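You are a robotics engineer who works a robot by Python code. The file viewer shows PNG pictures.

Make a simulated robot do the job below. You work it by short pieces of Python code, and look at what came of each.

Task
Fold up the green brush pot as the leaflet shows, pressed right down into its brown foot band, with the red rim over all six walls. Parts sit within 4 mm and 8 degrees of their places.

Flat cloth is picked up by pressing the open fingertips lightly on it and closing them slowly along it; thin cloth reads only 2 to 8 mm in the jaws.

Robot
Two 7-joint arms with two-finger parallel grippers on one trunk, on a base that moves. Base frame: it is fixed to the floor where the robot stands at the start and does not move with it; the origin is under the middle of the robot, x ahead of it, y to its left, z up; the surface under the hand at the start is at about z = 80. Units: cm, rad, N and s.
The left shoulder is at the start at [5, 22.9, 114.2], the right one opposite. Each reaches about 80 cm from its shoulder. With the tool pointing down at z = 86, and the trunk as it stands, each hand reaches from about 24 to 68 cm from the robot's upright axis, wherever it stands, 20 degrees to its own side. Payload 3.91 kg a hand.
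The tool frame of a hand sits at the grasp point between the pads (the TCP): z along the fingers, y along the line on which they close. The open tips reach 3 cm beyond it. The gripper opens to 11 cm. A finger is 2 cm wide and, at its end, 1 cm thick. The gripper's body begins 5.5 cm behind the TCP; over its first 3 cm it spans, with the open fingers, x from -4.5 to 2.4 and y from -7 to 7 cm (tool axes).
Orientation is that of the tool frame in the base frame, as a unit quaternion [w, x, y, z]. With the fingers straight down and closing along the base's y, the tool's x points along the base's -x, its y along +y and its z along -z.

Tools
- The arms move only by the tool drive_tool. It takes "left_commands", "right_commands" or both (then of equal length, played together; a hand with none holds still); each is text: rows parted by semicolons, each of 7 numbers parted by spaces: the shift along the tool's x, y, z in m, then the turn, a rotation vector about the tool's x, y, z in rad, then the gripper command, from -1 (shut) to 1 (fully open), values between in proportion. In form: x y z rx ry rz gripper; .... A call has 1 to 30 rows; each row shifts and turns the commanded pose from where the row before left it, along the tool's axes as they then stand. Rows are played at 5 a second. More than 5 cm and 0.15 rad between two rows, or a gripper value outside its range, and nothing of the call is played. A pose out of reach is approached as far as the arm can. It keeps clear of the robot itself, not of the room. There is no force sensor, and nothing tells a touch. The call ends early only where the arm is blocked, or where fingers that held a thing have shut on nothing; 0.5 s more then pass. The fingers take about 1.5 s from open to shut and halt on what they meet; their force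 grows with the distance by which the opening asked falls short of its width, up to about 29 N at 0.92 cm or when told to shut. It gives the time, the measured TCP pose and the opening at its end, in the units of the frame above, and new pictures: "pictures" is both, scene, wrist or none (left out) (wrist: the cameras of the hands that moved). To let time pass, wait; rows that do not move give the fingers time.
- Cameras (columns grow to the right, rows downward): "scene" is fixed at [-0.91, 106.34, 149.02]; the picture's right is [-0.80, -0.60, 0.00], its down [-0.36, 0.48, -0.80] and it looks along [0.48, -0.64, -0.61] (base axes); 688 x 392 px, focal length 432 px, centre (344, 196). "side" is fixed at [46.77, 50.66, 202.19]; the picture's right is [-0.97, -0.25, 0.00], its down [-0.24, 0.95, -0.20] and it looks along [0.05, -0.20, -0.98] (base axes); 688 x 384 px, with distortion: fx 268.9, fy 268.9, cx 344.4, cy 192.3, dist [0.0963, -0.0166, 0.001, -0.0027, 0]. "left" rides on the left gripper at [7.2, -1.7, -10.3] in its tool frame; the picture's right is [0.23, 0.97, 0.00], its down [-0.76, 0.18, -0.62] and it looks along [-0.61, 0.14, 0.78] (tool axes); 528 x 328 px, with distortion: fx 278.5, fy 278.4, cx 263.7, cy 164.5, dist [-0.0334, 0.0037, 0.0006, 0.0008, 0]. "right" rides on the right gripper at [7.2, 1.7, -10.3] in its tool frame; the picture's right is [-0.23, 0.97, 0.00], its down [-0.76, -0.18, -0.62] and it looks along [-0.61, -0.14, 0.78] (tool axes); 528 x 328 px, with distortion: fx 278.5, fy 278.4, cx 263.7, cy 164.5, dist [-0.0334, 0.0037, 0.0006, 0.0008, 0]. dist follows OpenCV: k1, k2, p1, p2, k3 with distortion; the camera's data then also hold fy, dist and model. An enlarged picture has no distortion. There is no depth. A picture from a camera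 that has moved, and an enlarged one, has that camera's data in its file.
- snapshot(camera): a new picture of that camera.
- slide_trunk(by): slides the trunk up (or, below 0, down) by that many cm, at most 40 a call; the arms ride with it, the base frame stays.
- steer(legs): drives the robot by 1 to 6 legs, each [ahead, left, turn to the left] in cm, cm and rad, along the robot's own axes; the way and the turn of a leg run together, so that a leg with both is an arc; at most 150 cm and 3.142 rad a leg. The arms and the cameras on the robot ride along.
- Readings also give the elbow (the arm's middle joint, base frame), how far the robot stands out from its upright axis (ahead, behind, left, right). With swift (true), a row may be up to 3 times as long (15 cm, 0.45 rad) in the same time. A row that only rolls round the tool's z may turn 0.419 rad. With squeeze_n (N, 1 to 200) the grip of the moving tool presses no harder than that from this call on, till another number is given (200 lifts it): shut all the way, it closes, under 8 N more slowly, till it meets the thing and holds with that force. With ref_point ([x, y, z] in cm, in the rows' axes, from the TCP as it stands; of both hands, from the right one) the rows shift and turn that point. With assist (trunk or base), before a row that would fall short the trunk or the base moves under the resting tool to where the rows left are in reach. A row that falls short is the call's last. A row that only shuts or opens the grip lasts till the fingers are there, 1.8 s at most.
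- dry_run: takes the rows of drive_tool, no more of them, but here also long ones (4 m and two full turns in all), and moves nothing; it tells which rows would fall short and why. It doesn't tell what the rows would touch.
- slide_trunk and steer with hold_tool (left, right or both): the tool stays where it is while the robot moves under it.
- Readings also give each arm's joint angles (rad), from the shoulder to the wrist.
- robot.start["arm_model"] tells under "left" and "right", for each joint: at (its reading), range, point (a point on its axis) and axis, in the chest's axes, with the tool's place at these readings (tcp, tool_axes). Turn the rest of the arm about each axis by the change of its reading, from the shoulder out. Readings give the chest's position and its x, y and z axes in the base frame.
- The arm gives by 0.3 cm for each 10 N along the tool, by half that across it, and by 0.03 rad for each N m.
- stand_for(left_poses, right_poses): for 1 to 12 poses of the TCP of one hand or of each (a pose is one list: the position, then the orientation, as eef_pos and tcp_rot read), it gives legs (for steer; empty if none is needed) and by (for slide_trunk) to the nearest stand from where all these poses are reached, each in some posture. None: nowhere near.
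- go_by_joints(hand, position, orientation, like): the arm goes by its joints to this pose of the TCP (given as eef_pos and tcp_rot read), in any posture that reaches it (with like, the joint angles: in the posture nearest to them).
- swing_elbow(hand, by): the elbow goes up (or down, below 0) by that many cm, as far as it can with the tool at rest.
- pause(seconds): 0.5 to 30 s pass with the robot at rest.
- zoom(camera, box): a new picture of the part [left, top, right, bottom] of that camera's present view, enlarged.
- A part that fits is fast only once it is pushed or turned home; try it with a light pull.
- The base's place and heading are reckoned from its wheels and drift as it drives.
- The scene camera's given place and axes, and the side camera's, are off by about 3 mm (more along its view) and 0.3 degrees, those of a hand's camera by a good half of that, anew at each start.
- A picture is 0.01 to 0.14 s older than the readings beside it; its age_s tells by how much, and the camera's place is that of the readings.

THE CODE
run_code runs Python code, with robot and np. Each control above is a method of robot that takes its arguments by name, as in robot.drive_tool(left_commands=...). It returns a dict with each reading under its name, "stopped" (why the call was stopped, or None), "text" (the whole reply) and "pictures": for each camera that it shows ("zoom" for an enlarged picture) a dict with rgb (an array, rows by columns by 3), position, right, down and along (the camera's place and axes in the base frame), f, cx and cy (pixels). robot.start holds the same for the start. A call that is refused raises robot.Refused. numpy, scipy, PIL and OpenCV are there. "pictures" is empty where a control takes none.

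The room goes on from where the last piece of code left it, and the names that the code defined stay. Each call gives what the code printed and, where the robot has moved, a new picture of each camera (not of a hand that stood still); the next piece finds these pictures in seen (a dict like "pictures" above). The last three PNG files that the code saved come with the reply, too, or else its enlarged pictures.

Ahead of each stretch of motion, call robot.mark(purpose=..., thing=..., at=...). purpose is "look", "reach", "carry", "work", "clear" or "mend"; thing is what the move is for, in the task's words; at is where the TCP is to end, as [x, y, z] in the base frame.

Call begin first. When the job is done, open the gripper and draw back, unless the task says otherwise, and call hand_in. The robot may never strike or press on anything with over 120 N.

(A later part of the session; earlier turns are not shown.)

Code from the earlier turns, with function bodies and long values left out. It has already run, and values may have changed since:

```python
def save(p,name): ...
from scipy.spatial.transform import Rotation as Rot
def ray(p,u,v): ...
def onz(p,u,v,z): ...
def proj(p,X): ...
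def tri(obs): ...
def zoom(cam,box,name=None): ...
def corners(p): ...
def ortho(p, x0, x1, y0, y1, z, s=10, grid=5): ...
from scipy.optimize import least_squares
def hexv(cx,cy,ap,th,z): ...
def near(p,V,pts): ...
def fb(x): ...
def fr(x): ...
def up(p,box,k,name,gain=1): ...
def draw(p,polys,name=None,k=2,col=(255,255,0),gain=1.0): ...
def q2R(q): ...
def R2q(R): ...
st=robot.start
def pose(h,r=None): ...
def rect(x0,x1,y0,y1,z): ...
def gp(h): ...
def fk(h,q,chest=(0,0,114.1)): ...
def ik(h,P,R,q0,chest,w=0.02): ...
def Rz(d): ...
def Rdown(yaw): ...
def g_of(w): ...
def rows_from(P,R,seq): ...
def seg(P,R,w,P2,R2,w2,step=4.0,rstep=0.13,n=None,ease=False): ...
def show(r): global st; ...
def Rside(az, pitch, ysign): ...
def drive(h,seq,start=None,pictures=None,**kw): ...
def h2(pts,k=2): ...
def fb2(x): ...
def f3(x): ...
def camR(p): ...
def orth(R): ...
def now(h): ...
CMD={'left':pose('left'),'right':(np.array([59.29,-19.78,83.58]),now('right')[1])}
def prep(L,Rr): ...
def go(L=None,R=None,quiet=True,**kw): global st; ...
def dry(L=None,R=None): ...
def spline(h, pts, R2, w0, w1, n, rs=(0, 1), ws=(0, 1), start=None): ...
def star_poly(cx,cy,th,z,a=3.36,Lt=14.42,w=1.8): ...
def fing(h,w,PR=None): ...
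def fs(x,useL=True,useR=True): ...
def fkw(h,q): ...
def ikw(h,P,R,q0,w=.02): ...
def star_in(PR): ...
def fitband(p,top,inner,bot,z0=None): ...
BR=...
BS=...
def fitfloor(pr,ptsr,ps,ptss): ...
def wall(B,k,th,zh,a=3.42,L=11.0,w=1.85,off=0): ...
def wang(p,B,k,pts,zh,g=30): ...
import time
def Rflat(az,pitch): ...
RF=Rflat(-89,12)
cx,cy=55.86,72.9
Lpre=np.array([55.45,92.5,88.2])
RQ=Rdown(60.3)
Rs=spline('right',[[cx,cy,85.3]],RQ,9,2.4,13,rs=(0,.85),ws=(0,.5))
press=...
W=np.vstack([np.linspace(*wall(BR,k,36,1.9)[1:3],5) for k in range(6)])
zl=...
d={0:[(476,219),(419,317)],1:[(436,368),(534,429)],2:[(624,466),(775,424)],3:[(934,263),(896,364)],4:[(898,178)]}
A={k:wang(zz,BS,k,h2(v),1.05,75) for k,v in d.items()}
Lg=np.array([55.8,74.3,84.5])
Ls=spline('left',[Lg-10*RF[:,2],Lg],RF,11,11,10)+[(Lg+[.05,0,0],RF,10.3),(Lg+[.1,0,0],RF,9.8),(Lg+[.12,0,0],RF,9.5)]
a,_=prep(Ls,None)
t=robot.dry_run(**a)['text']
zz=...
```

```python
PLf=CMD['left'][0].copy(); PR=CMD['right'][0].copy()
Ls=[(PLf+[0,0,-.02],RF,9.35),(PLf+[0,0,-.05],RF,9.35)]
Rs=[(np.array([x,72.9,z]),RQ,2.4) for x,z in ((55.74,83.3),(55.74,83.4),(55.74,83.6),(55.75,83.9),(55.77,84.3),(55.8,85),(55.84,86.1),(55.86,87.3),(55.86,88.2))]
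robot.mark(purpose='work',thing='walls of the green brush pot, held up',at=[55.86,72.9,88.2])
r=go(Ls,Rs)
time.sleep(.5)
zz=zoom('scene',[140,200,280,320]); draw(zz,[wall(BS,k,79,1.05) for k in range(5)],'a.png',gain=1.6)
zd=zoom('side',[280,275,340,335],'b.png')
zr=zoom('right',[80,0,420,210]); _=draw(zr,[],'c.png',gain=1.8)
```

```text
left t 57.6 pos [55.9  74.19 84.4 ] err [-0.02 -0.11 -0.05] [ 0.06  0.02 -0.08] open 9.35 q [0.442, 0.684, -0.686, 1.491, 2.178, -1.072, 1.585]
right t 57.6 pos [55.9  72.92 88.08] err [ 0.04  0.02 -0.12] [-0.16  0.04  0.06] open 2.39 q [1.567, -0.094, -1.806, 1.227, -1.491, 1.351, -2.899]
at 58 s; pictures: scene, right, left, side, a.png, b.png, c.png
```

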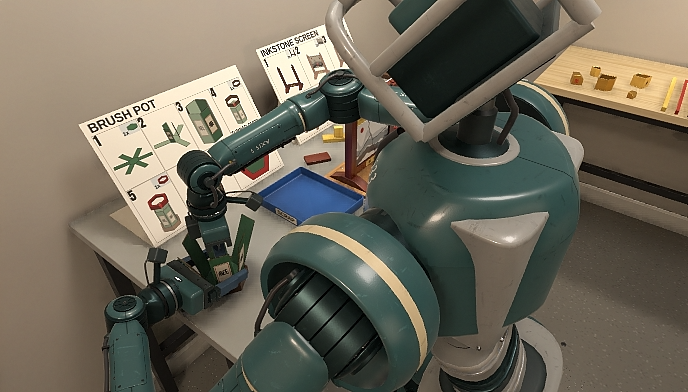

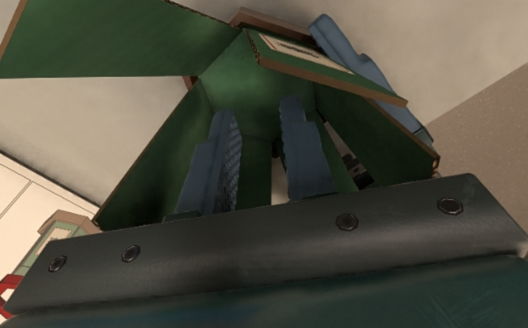

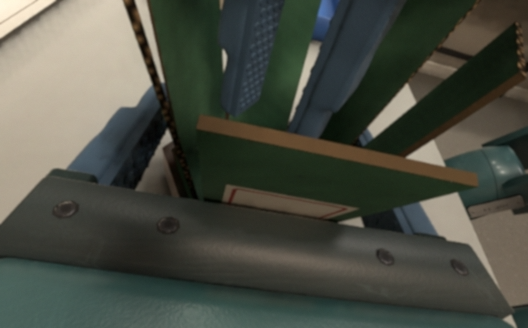

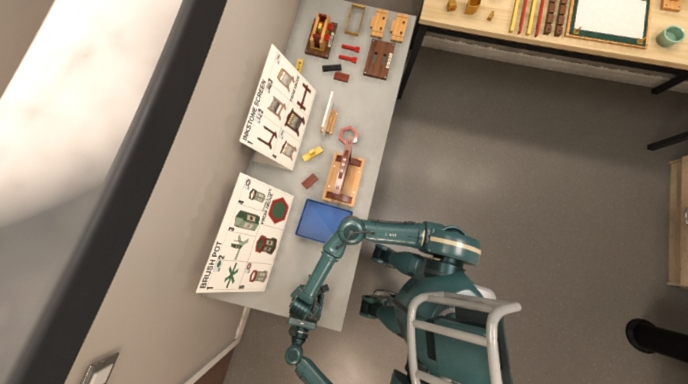

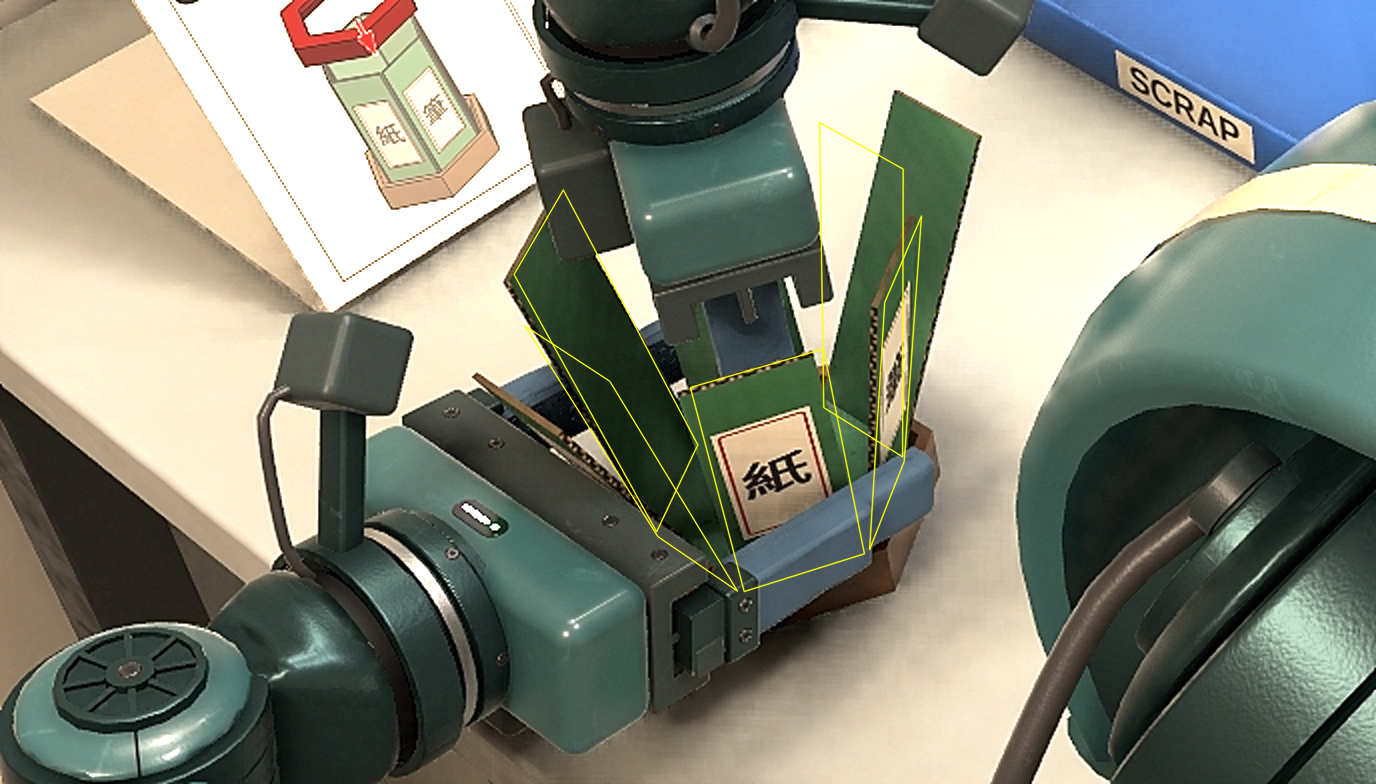

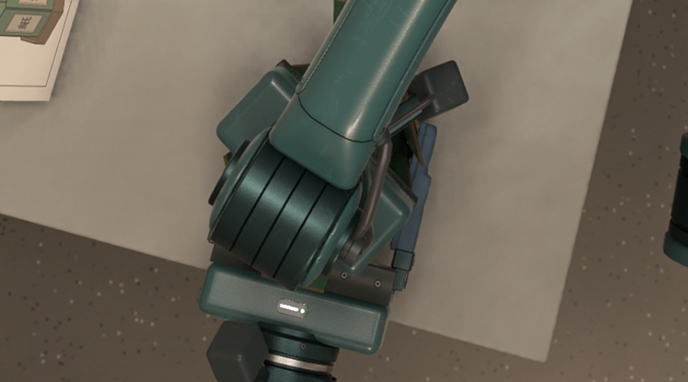

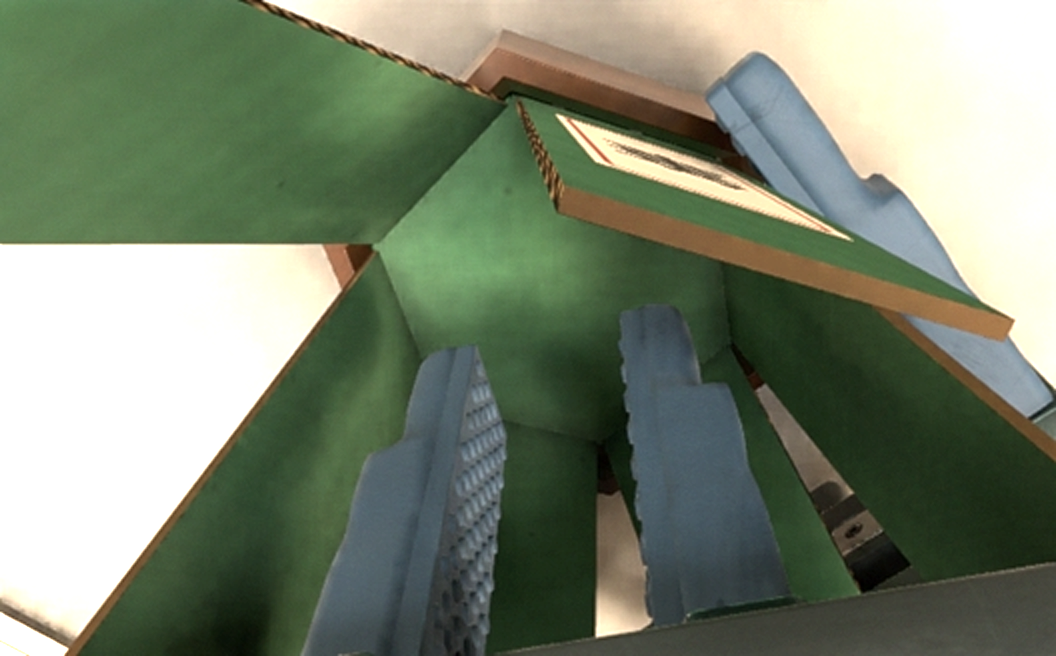

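```python
PLf=CMD['left'][0].copy()
r=go([(PLf+[-.02,0,-.02],RF,8.9),(PLf+[-.04,0,-.04],RF,8.45),(PLf+[-.06,0,-.06],RF,8.0)])
time.sleep(.5)
zz=zoom('scene',[160,200,280,305]); draw(zz,[wall(BS,k,90,1.3) for k in (0,2,3)],'a.png',gain=1.6)
zl=robot.snapshot(camera='left')['pictures']['left']; draw(zl,[],'b.png',gain=1.5,k=1)
zr=zoom('right',[80,0,420,210]); _=draw(zr,[wall(BR,k,90,1.3) for k in (2,3,5)],'c.png',gain=1.8)
```

```text
left t 58.6 pos [55.82 74.23 84.48] err [-0.04 -0.07  0.09] [-0.   -0.07  0.2 ] open 7.99 q [0.44, 0.684, -0.686, 1.494, 2.178, -1.068, 1.583]
at 59 s; pictures: scene, left, side, a.png, b.png, c.png
```

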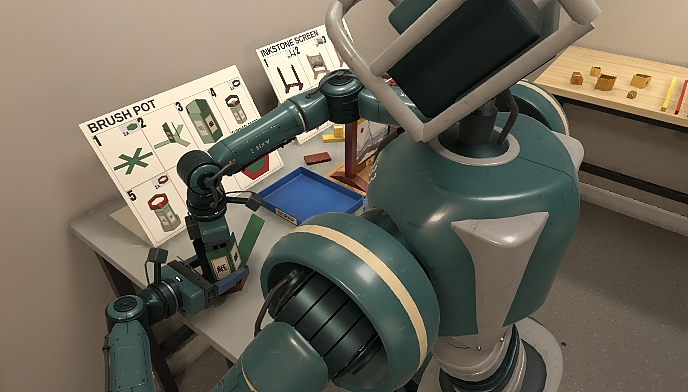

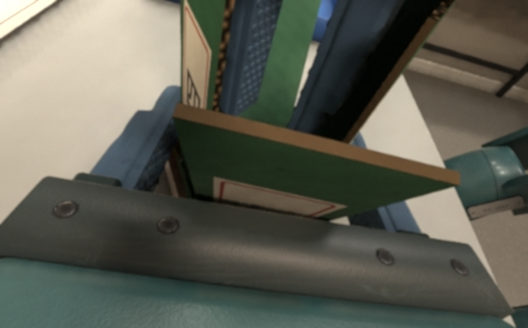

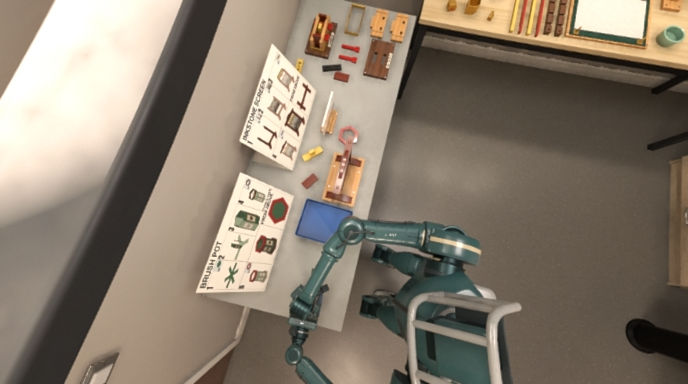

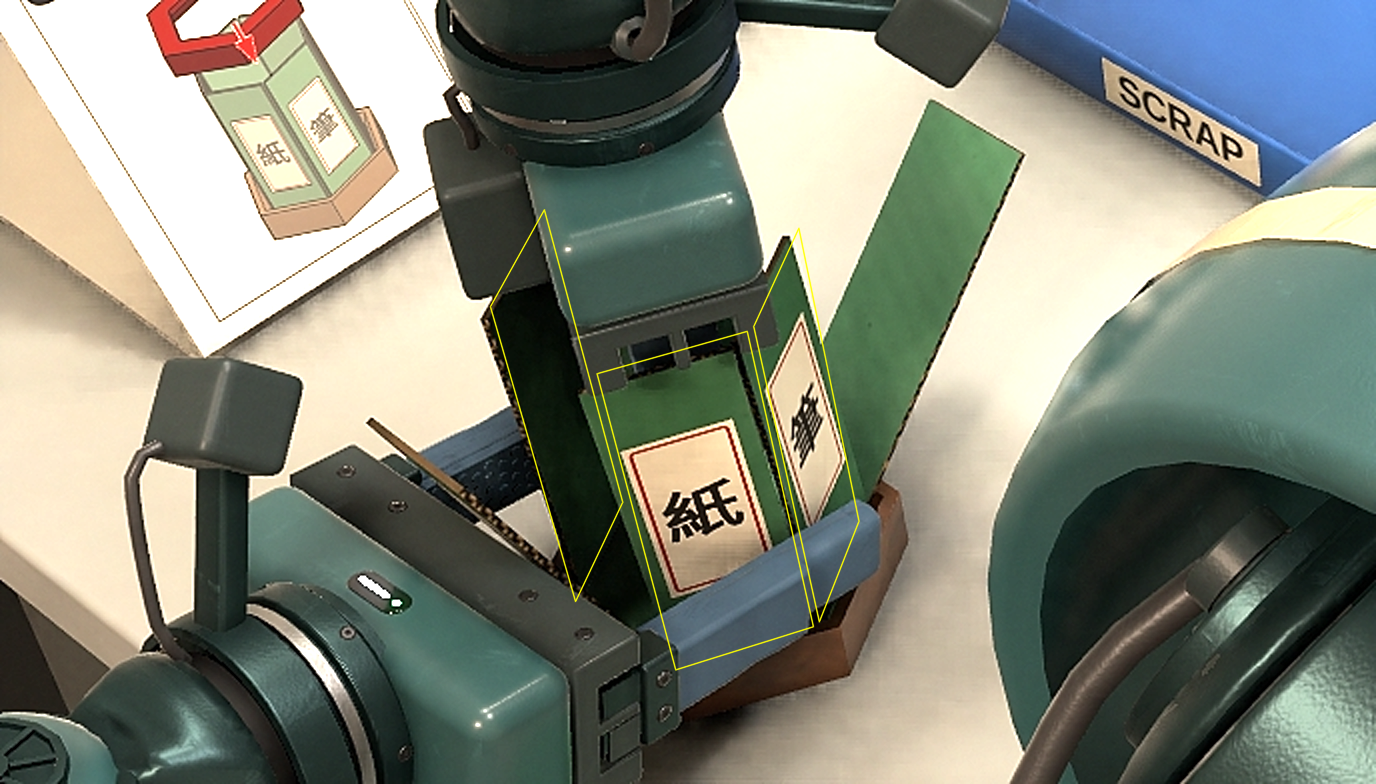

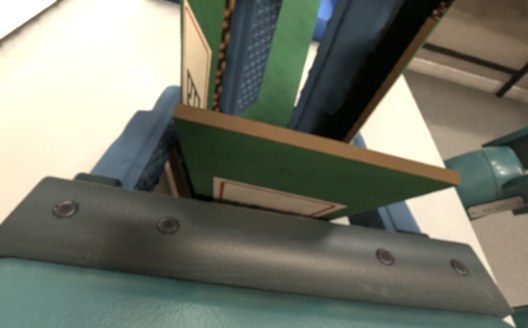

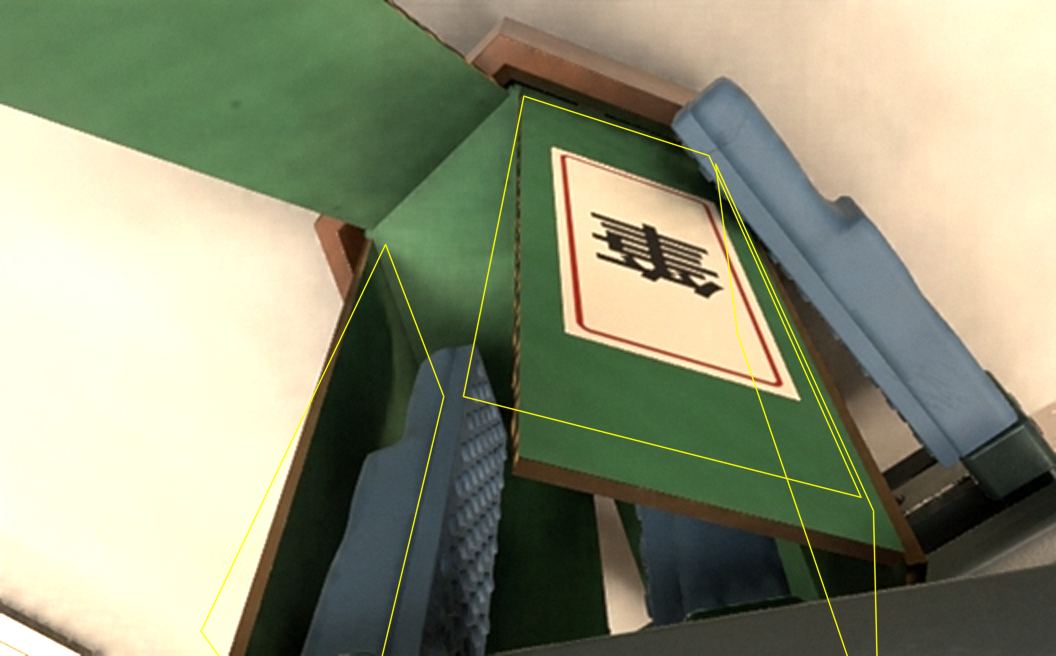

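```python
def pot(B,x,a=3.42,L=11.0):
    # x: dx,dy,zh,rx,ry,rz(deg),6 angles
    R=Rot.from_rotvec(np.radians(x[3:6])).as_matrix(); O=np.array([B[0]+x[0],B[1]+x[1],B[3]+x[2]])
    Wl=[wall([0,0,B[2],0],k,x[6+k],0,a=a,L=L)@R.T+O for k in range(6)]
    return hexv(0,0,3.42,B[2],0)@R.T+O,Wl
def fp(x):
    Fr,Wr=pot(BR,x); Fs,Ws=pot(BS,x)
    r=near(zr,Fr,h2([(515,88),(370,235)]))+near(zr,Wr[3][1:3],h2([(514,466),(904,557)]))+near(zr,Wr[2][1:3],h2([(916,565)]))
    for k,v in {2:[(580,392),(738,345)],3:[(785,238)],0:[(484,315)],4:[(932,99),(1022,154)],1:[(371,419),(472,492)]}.items(): r+=near(zz,Ws[k][1:3],h2(v))
    return r+[(x[11]-x[6])*.02]
s=least_squares(fp,[0,0,1.3,0,0,0,90,65,90,90,50,90]); print(s.x,np.abs(s.fun).max())
Fr,Wr=pot(BR,s.x); Fs,Ws=pot(BS,s.x)
for k in range(6): print(k,Wr[k][1:3])
Bn=fitband(zr,[(503,35),(314,225)],[(505,62),(339,230)],[(505,17)],z0=79.98)
draw(zz,Ws,'a.png',gain=1.6); _=draw(zr,Wr,'b.png',gain=1.6)
print(now('right')[0])
```

```text
[ 0.01 -0.17  1.47 -3.51 -1.04 -1.62 90.79 72.22 90.27 91.06 44.24 90.79] 0.2578501998643542
0 [[59.45 73.31 92.49]
 [57.66 76.53 92.27]]
1 [[57.68 80.04 91.52]
 [53.98 80.1  91.46]]
2 [[53.77 76.65 92.19]
 [51.86 73.48 92.35]]
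3 [[51.99 73.39 92.36]
 [53.78 70.17 92.59]]
4 [[53.7  61.89 89.77]
 [57.4  61.82 89.83]]
5 [[57.55 70.08 92.66]
 [59.45 73.24 92.5 ]]
[56.02 72.65 -0.04 79.98] -2.1925711421822376 0.07868799045836303
[55.78 72.86 88.1 ]
at 59 s; pictures: a.png, b.png
```

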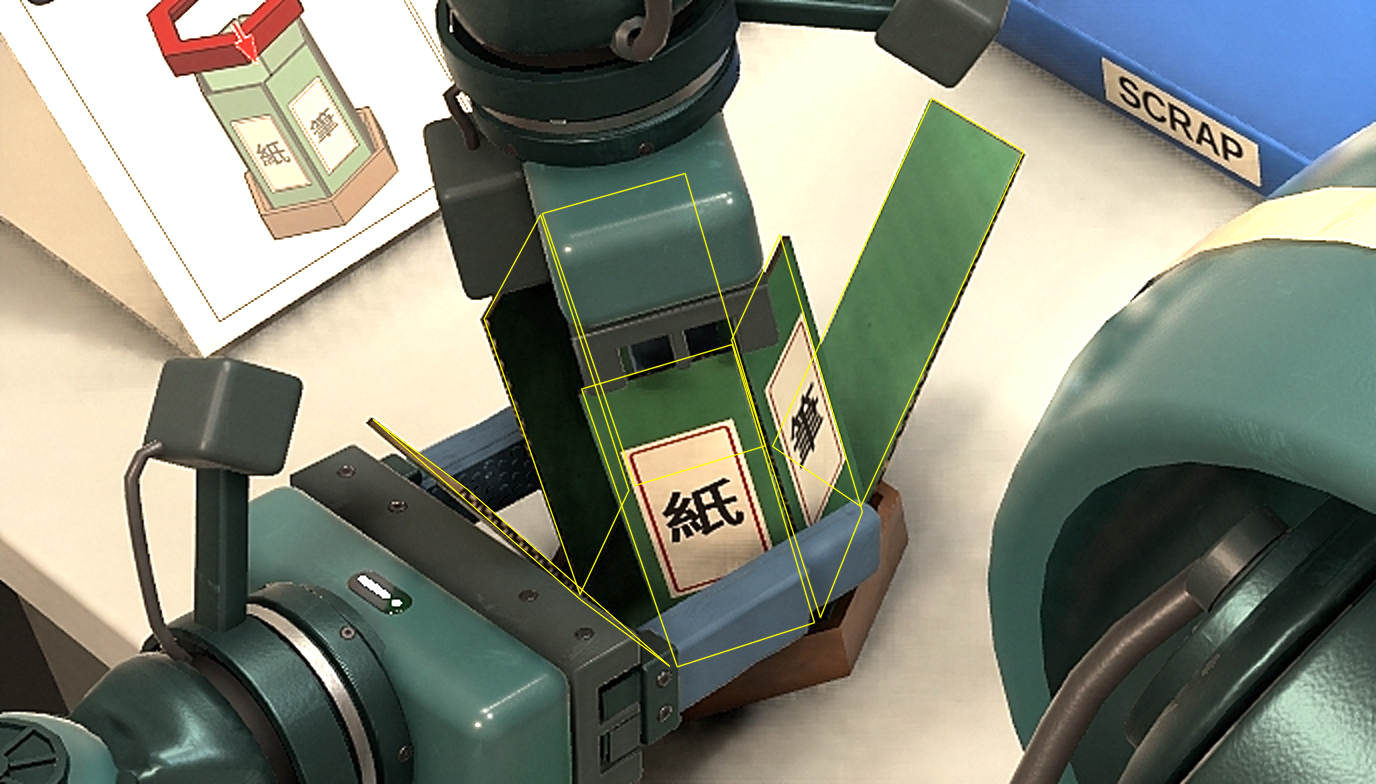

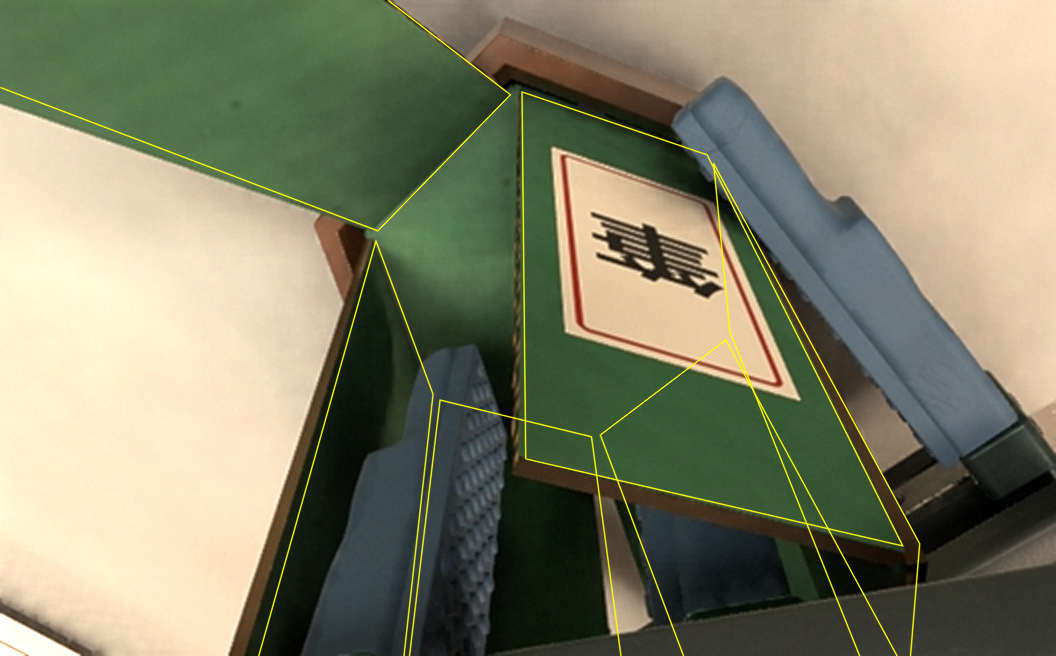

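```python
PLf=CMD['left'][0].copy()
RQ2=Rdown(59.5)
Rs=[(np.array(p),RQ2,2.4) for p in ([55.78,73.2,87.7],[55.74,73.3,87.2],[55.77,73.2,86.9],[55.82,73.05,86.6],[55.86,72.9,86.3],[55.89,72.78,86.0],[55.9,72.72,85.7])]
Ls=[(PLf+np.array([.03,-.15,-.35])*t,RF,8.0) for t in (0,0,.2,.4,.6,.8,1)]
robot.mark(purpose='work',thing='green brush pot, pressed right down into the brown foot band',at=[55.9,72.7,85.6])
r=go(Ls,Rs)
time.sleep(.8)
print(now('right')[0],now('left')[0])
zz=zoom('scene',[160,200,280,305]); draw(zz,[],'a.png',gain=1.6)
zr=zoom('right',[80,0,420,210]); _=draw(zr,[],'b.png',gain=1.8)
```

```text
left t 60.3 pos [55.89 74.22 84.03] err [ 0.    0.07 -0.01] [-0.12 -0.06  0.09] open 7.99 q [0.44, 0.675, -0.688, 1.477, 2.176, -1.073, 1.573]
right t 60.3 pos [55.95 72.73 85.84] err [0.05 0.01 0.14] [-0.16  0.04  0.34] open 2.39 q [1.536, -0.105, -1.854, 1.203, -1.499, 1.302, -2.902]
[55.81 72.63 85.66] [56.09 74.28 84.04]
at 60 s; pictures: scene, right, left, side, a.png, b.png
```

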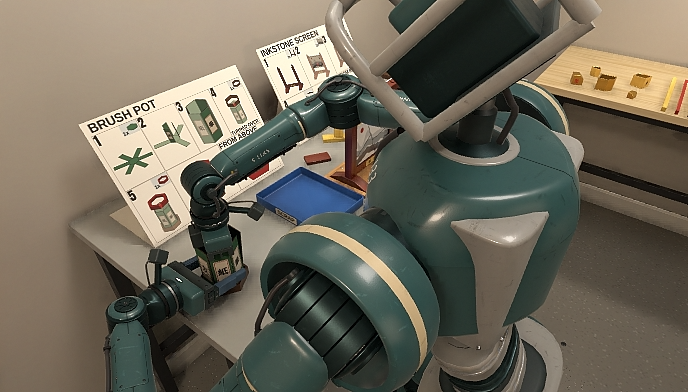

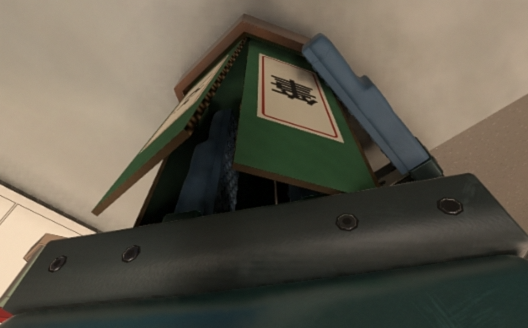

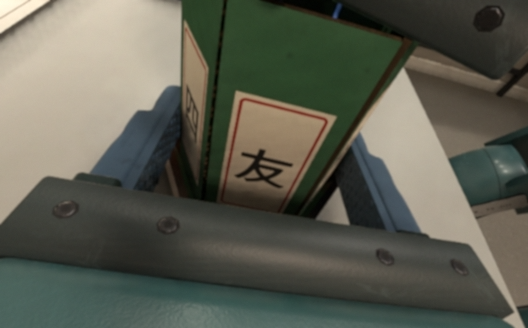

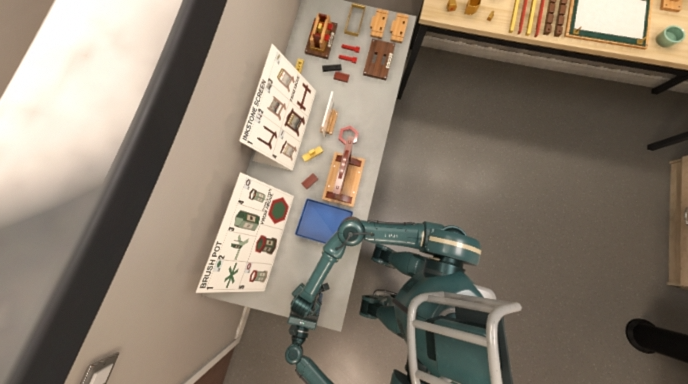

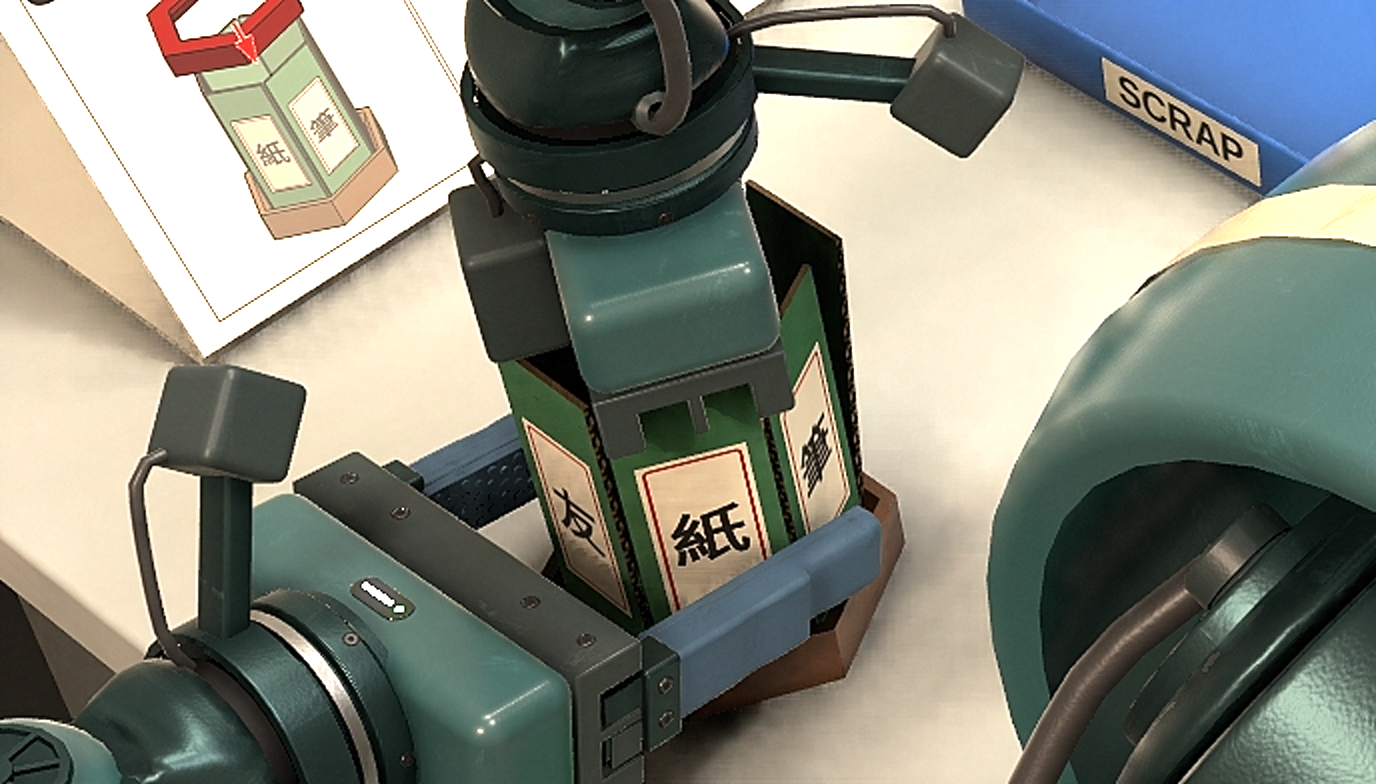

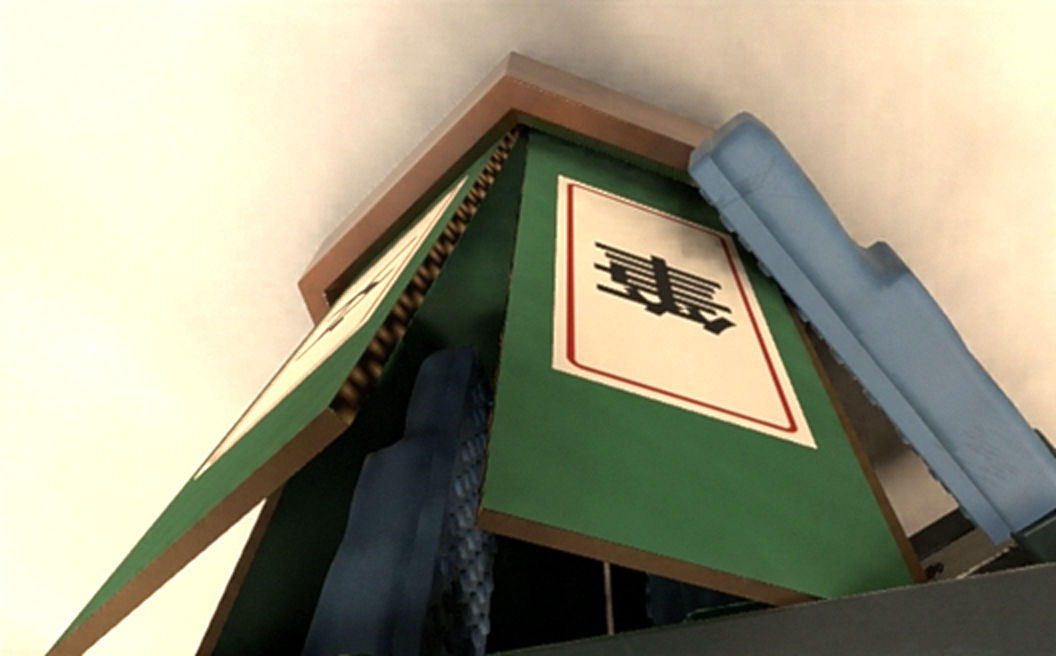

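```python
def fp(x):
    Fr,Wr=pot(BR,x); Fs,Ws=pot(BS,x)
    r=near(zr,Wr[3][1:3],h2([(478,517)]))+near(zr,Wr[4][1:3],h2([(339,416)]))
    for k,v in {3:[(806,264)],4:[(751,181),(841,238)],1:[(586,405)]}.items(): r+=near(zz,Ws[k][1:3],h2(v))
    return r+[(x[11]-90)*.02,(x[6]-90)*.02,(x[8]-90)*.02,(x[0]-0.0)*3,(x[1]+.15)*3,x[4]*.1,(x[5]+1.5)*.1]
s=least_squares(fp,[0,0,.3,0,0,0,90,88,90,90,82,90]); print(s.x,np.abs(s.fun).max())
Fr,Wr=pot(BR,s.x); Fs,Ws=pot(BS,s.x)
for k in range(6): print(k,Wr[k][1:3])
Bn=fitband(zz,[(836,630),(897,491)],[],[(844,676),(905,542)],z0=BS[3]); print(Bn-BS)
_=draw(zz,Ws,'a.png',gain=1.6)
zl=zoom('left',[260,0,528,120]); _=draw(zl,[],'b.png',gain=2)
```

```text
[-0.   -0.15  0.19 -0.33 -0.12 -2.68 90.   89.08 90.   90.61 84.51 90.  ] 0.11793971635091105
0 [[59.74 72.72 91.19]
 [58.01 75.99 91.16]]
1 [[57.83 76.28 91.16]
 [54.14 76.42 91.15]]
2 [[53.94 76.14 91.15]
 [51.98 73.   91.17]]
3 [[52.07 72.84 91.17]
 [53.8  69.57 91.19]]
4 [[53.85 68.35 91.15]
 [57.54 68.22 91.16]]
5 [[57.77 69.37 91.2 ]
 [59.74 72.51 91.19]]
[55.68 72.29 -0.04 80.58] -2.0869844222640404 0.08027924664785274
[ 0.02 -0.11 -0.05  0.  ]
at 60 s; pictures: a.png, b.png
```

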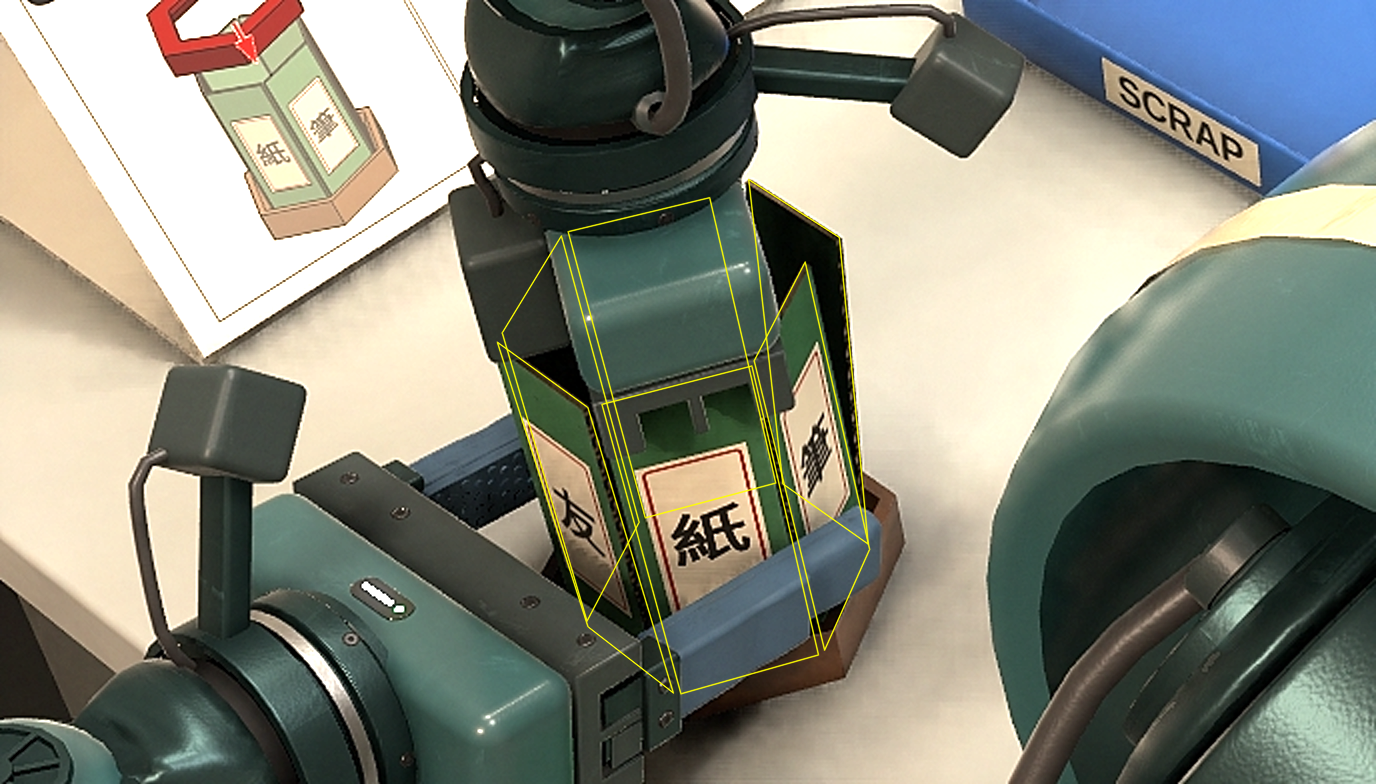

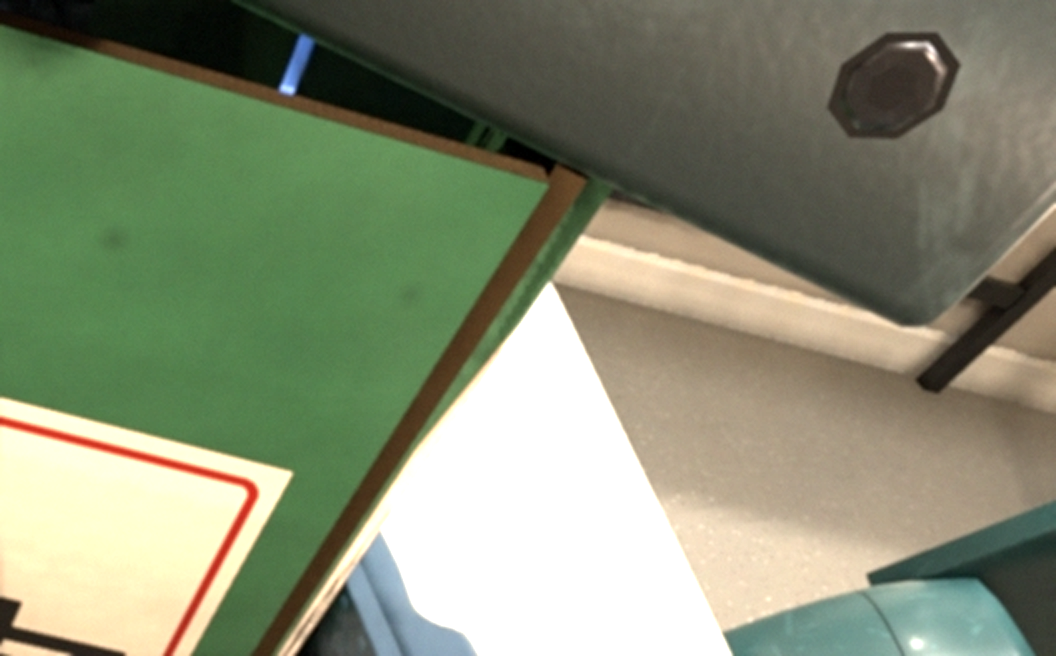

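```python
P=CMD['right'][0].copy()
r=go(R=seg(P,RQ2,2.4,[P[0],P[1],84.8],RQ2,2.4,n=4))
time.sleep(.6)
print(now('right')[0],now('left')[0])
zz=zoom('scene',[160,200,280,305]); _=draw(zz,Ws,'a.png',gain=1.6)
```

```text
right t 61.3 pos [55.93 72.58 85.49] err [ 0.03 -0.14  0.69] [ 0.21 -0.14  0.25] open 2.39 q [1.531, -0.103, -1.854, 1.201, -1.506, 1.295, -2.902]
[55.97 72.56 85.49] [55.98 74.35 84.06]
at 61 s; pictures: scene, side, a.png
```

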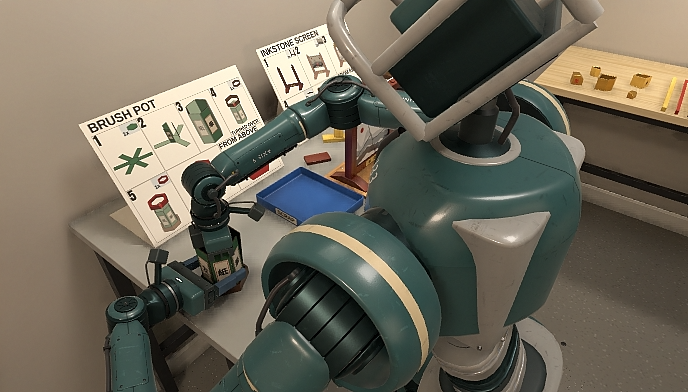

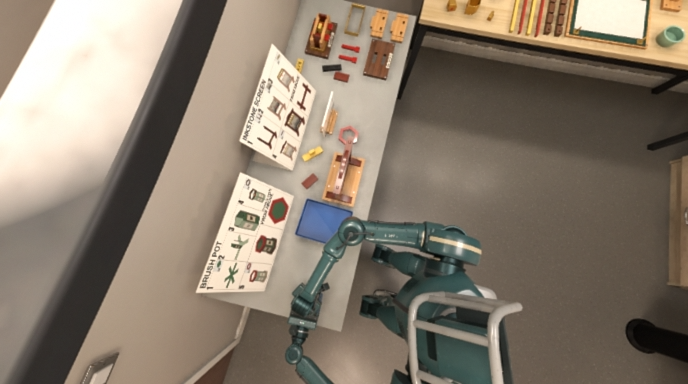

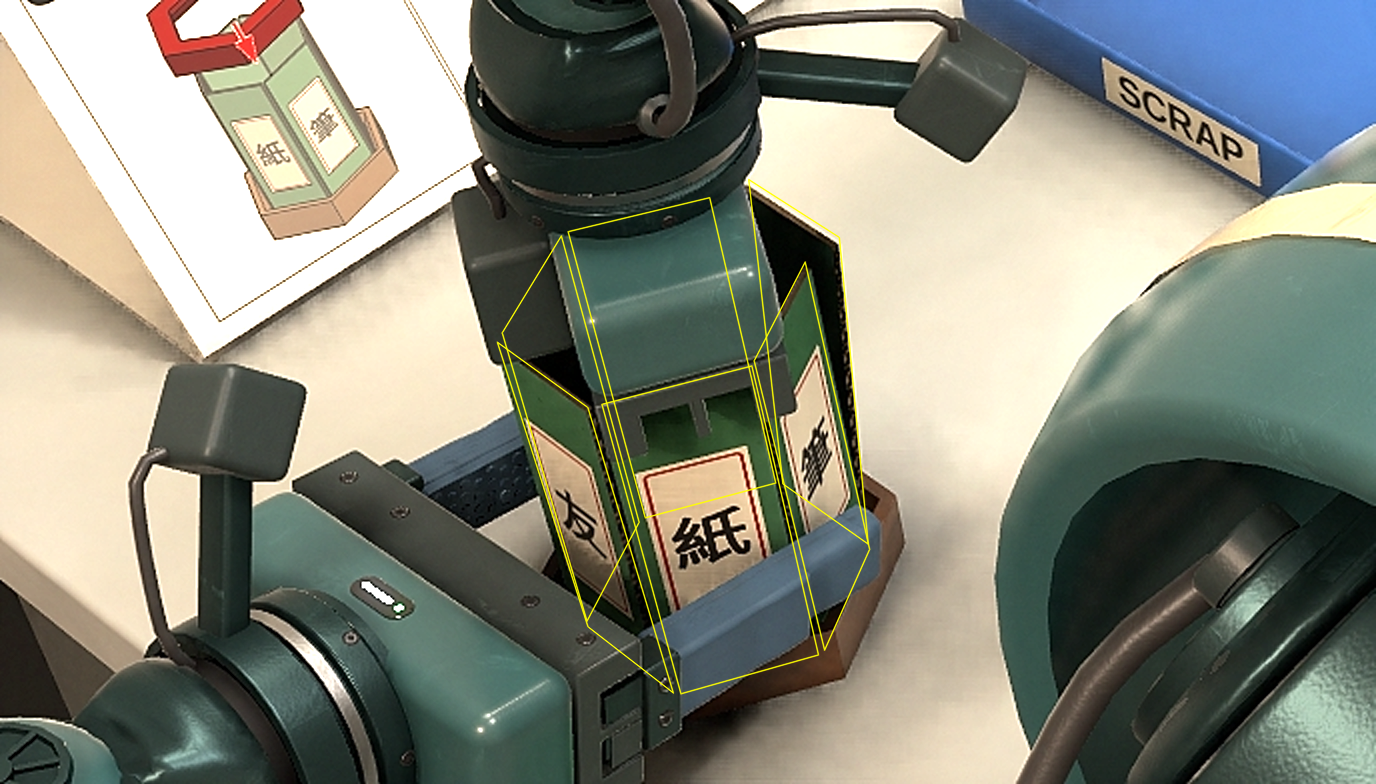

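```python
robot.mark(purpose='clear',thing='green brush pot',at=[53,69,99])
Rs=[(np.array([55.92,72.68,z]),RQ2,2.4) for z in (85.4,86.4,88.2,90.6,93.2,95.6)]
Rs+=[(np.array([55.3,71.9,97.6]),Rdown(53),4),(np.array([54.2,70.4,98.7]),Rdown(46),6),(np.array([53,69,99]),Rdown(40),8)]
r=go(R=Rs)
zz=zoom('scene',[170,205,270,300]); _=draw(zz,Ws,'a.png',gain=1.6)
zr=zoom('right',[200,0,528,200]); _=draw(zr,Wr,'b.png',gain=1.5)
zd=zoom('side',[300,90,400,210],'c.png')
for dy in (-8,-9.5,-11):
    CH=np.array([10.67,63.98+dy,114.1])
    for P,yaw in (([58,-.4,83.4],-27),([55.9,72.7,92.5],-2),([55.9,72.7,97],58)):
        q,e=ikw('right',P,Rdown(yaw),[1.6,.3,-1.85,1.2,-1.45,1.3,-2.2]); print(dy,P,q,round(e,2),fkw('right',q)[2][3])
    print(ikw('left',*CMD['left'],st['left_joint angles']))
CH=np.array([10.67,63.98,114.1])
```

```text
right t 63.5 pos [53.07 68.97 98.91] err [ 0.07 -0.03 -0.09] [-0.18 -0.19 -0.12] open 8.01 q [1.782, 0.08, -1.703, 1.511, -1.354, 1.473, -2.449]
-8 [58, -0.4, 83.4] [ 1.49  1.11 -1.89  1.   -1.38  1.22 -2.82] 0.0 [ 30.29   5.87 112.22]
-8 [55.9, 72.7, 92.5] [ 1.63 -0.37 -1.78  0.88 -1.38  1.43 -1.89] 0.0 [ 43.66  45.52 115.34]
-8 [55.9, 72.7, 97] [ 1.69 -0.36 -1.7   0.88 -1.38  1.51 -2.94] 0.0 [ 43.6   45.31 117.3 ]
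(array([ 0.41,  0.79, -0.6 ,  1.39,  2.28, -1.24,  1.48]), np.float64(7.886775728118829e-06))
-9.5 [58, -0.4, 83.4] [ 1.51  1.11 -1.9   1.06 -1.4   1.22 -2.76] 0.0 [ 30.05   4.22 112.45]
-9.5 [55.9, 72.7, 92.5] [ 1.51 -0.39 -1.57  0.84 -1.63  1.53 -1.89] 0.49 [ 43.33  44.67 112.28]
-9.5 [55.9, 72.7, 97] [ 1.62 -0.39 -1.57  0.84 -1.53  1.57 -2.94] 0.47 [ 43.36  44.67 115.43]
(array([ 0.4 ,  0.8 , -0.59,  1.37,  2.3 , -1.27,  1.46]), np.float64(9.490074668479396e-06))
-11 [58, -0.4, 83.4] [ 1.52  1.12 -1.91  1.12 -1.42  1.21 -2.71] 0.0 [ 29.91   2.63 112.64]
-11 [55.9, 72.7, 92.5] [ 1.5  -0.39 -1.57  0.86 -1.64  1.5  -1.87] 1.48 [ 43.33  43.17 112.25]
-11 [55.9, 72.7, 97] [ 1.62 -0.39 -1.57  0.86 -1.53  1.53 -2.92] 1.47 [ 43.36  43.17 115.42]
(array([ 0.4 ,  0.82, -0.58,  1.34,  2.31, -1.31,  1.44]), np.float64(1.1179183679367698e-05))
at 64 s; pictures: scene, right, side, a.png, b.png, c.png
```

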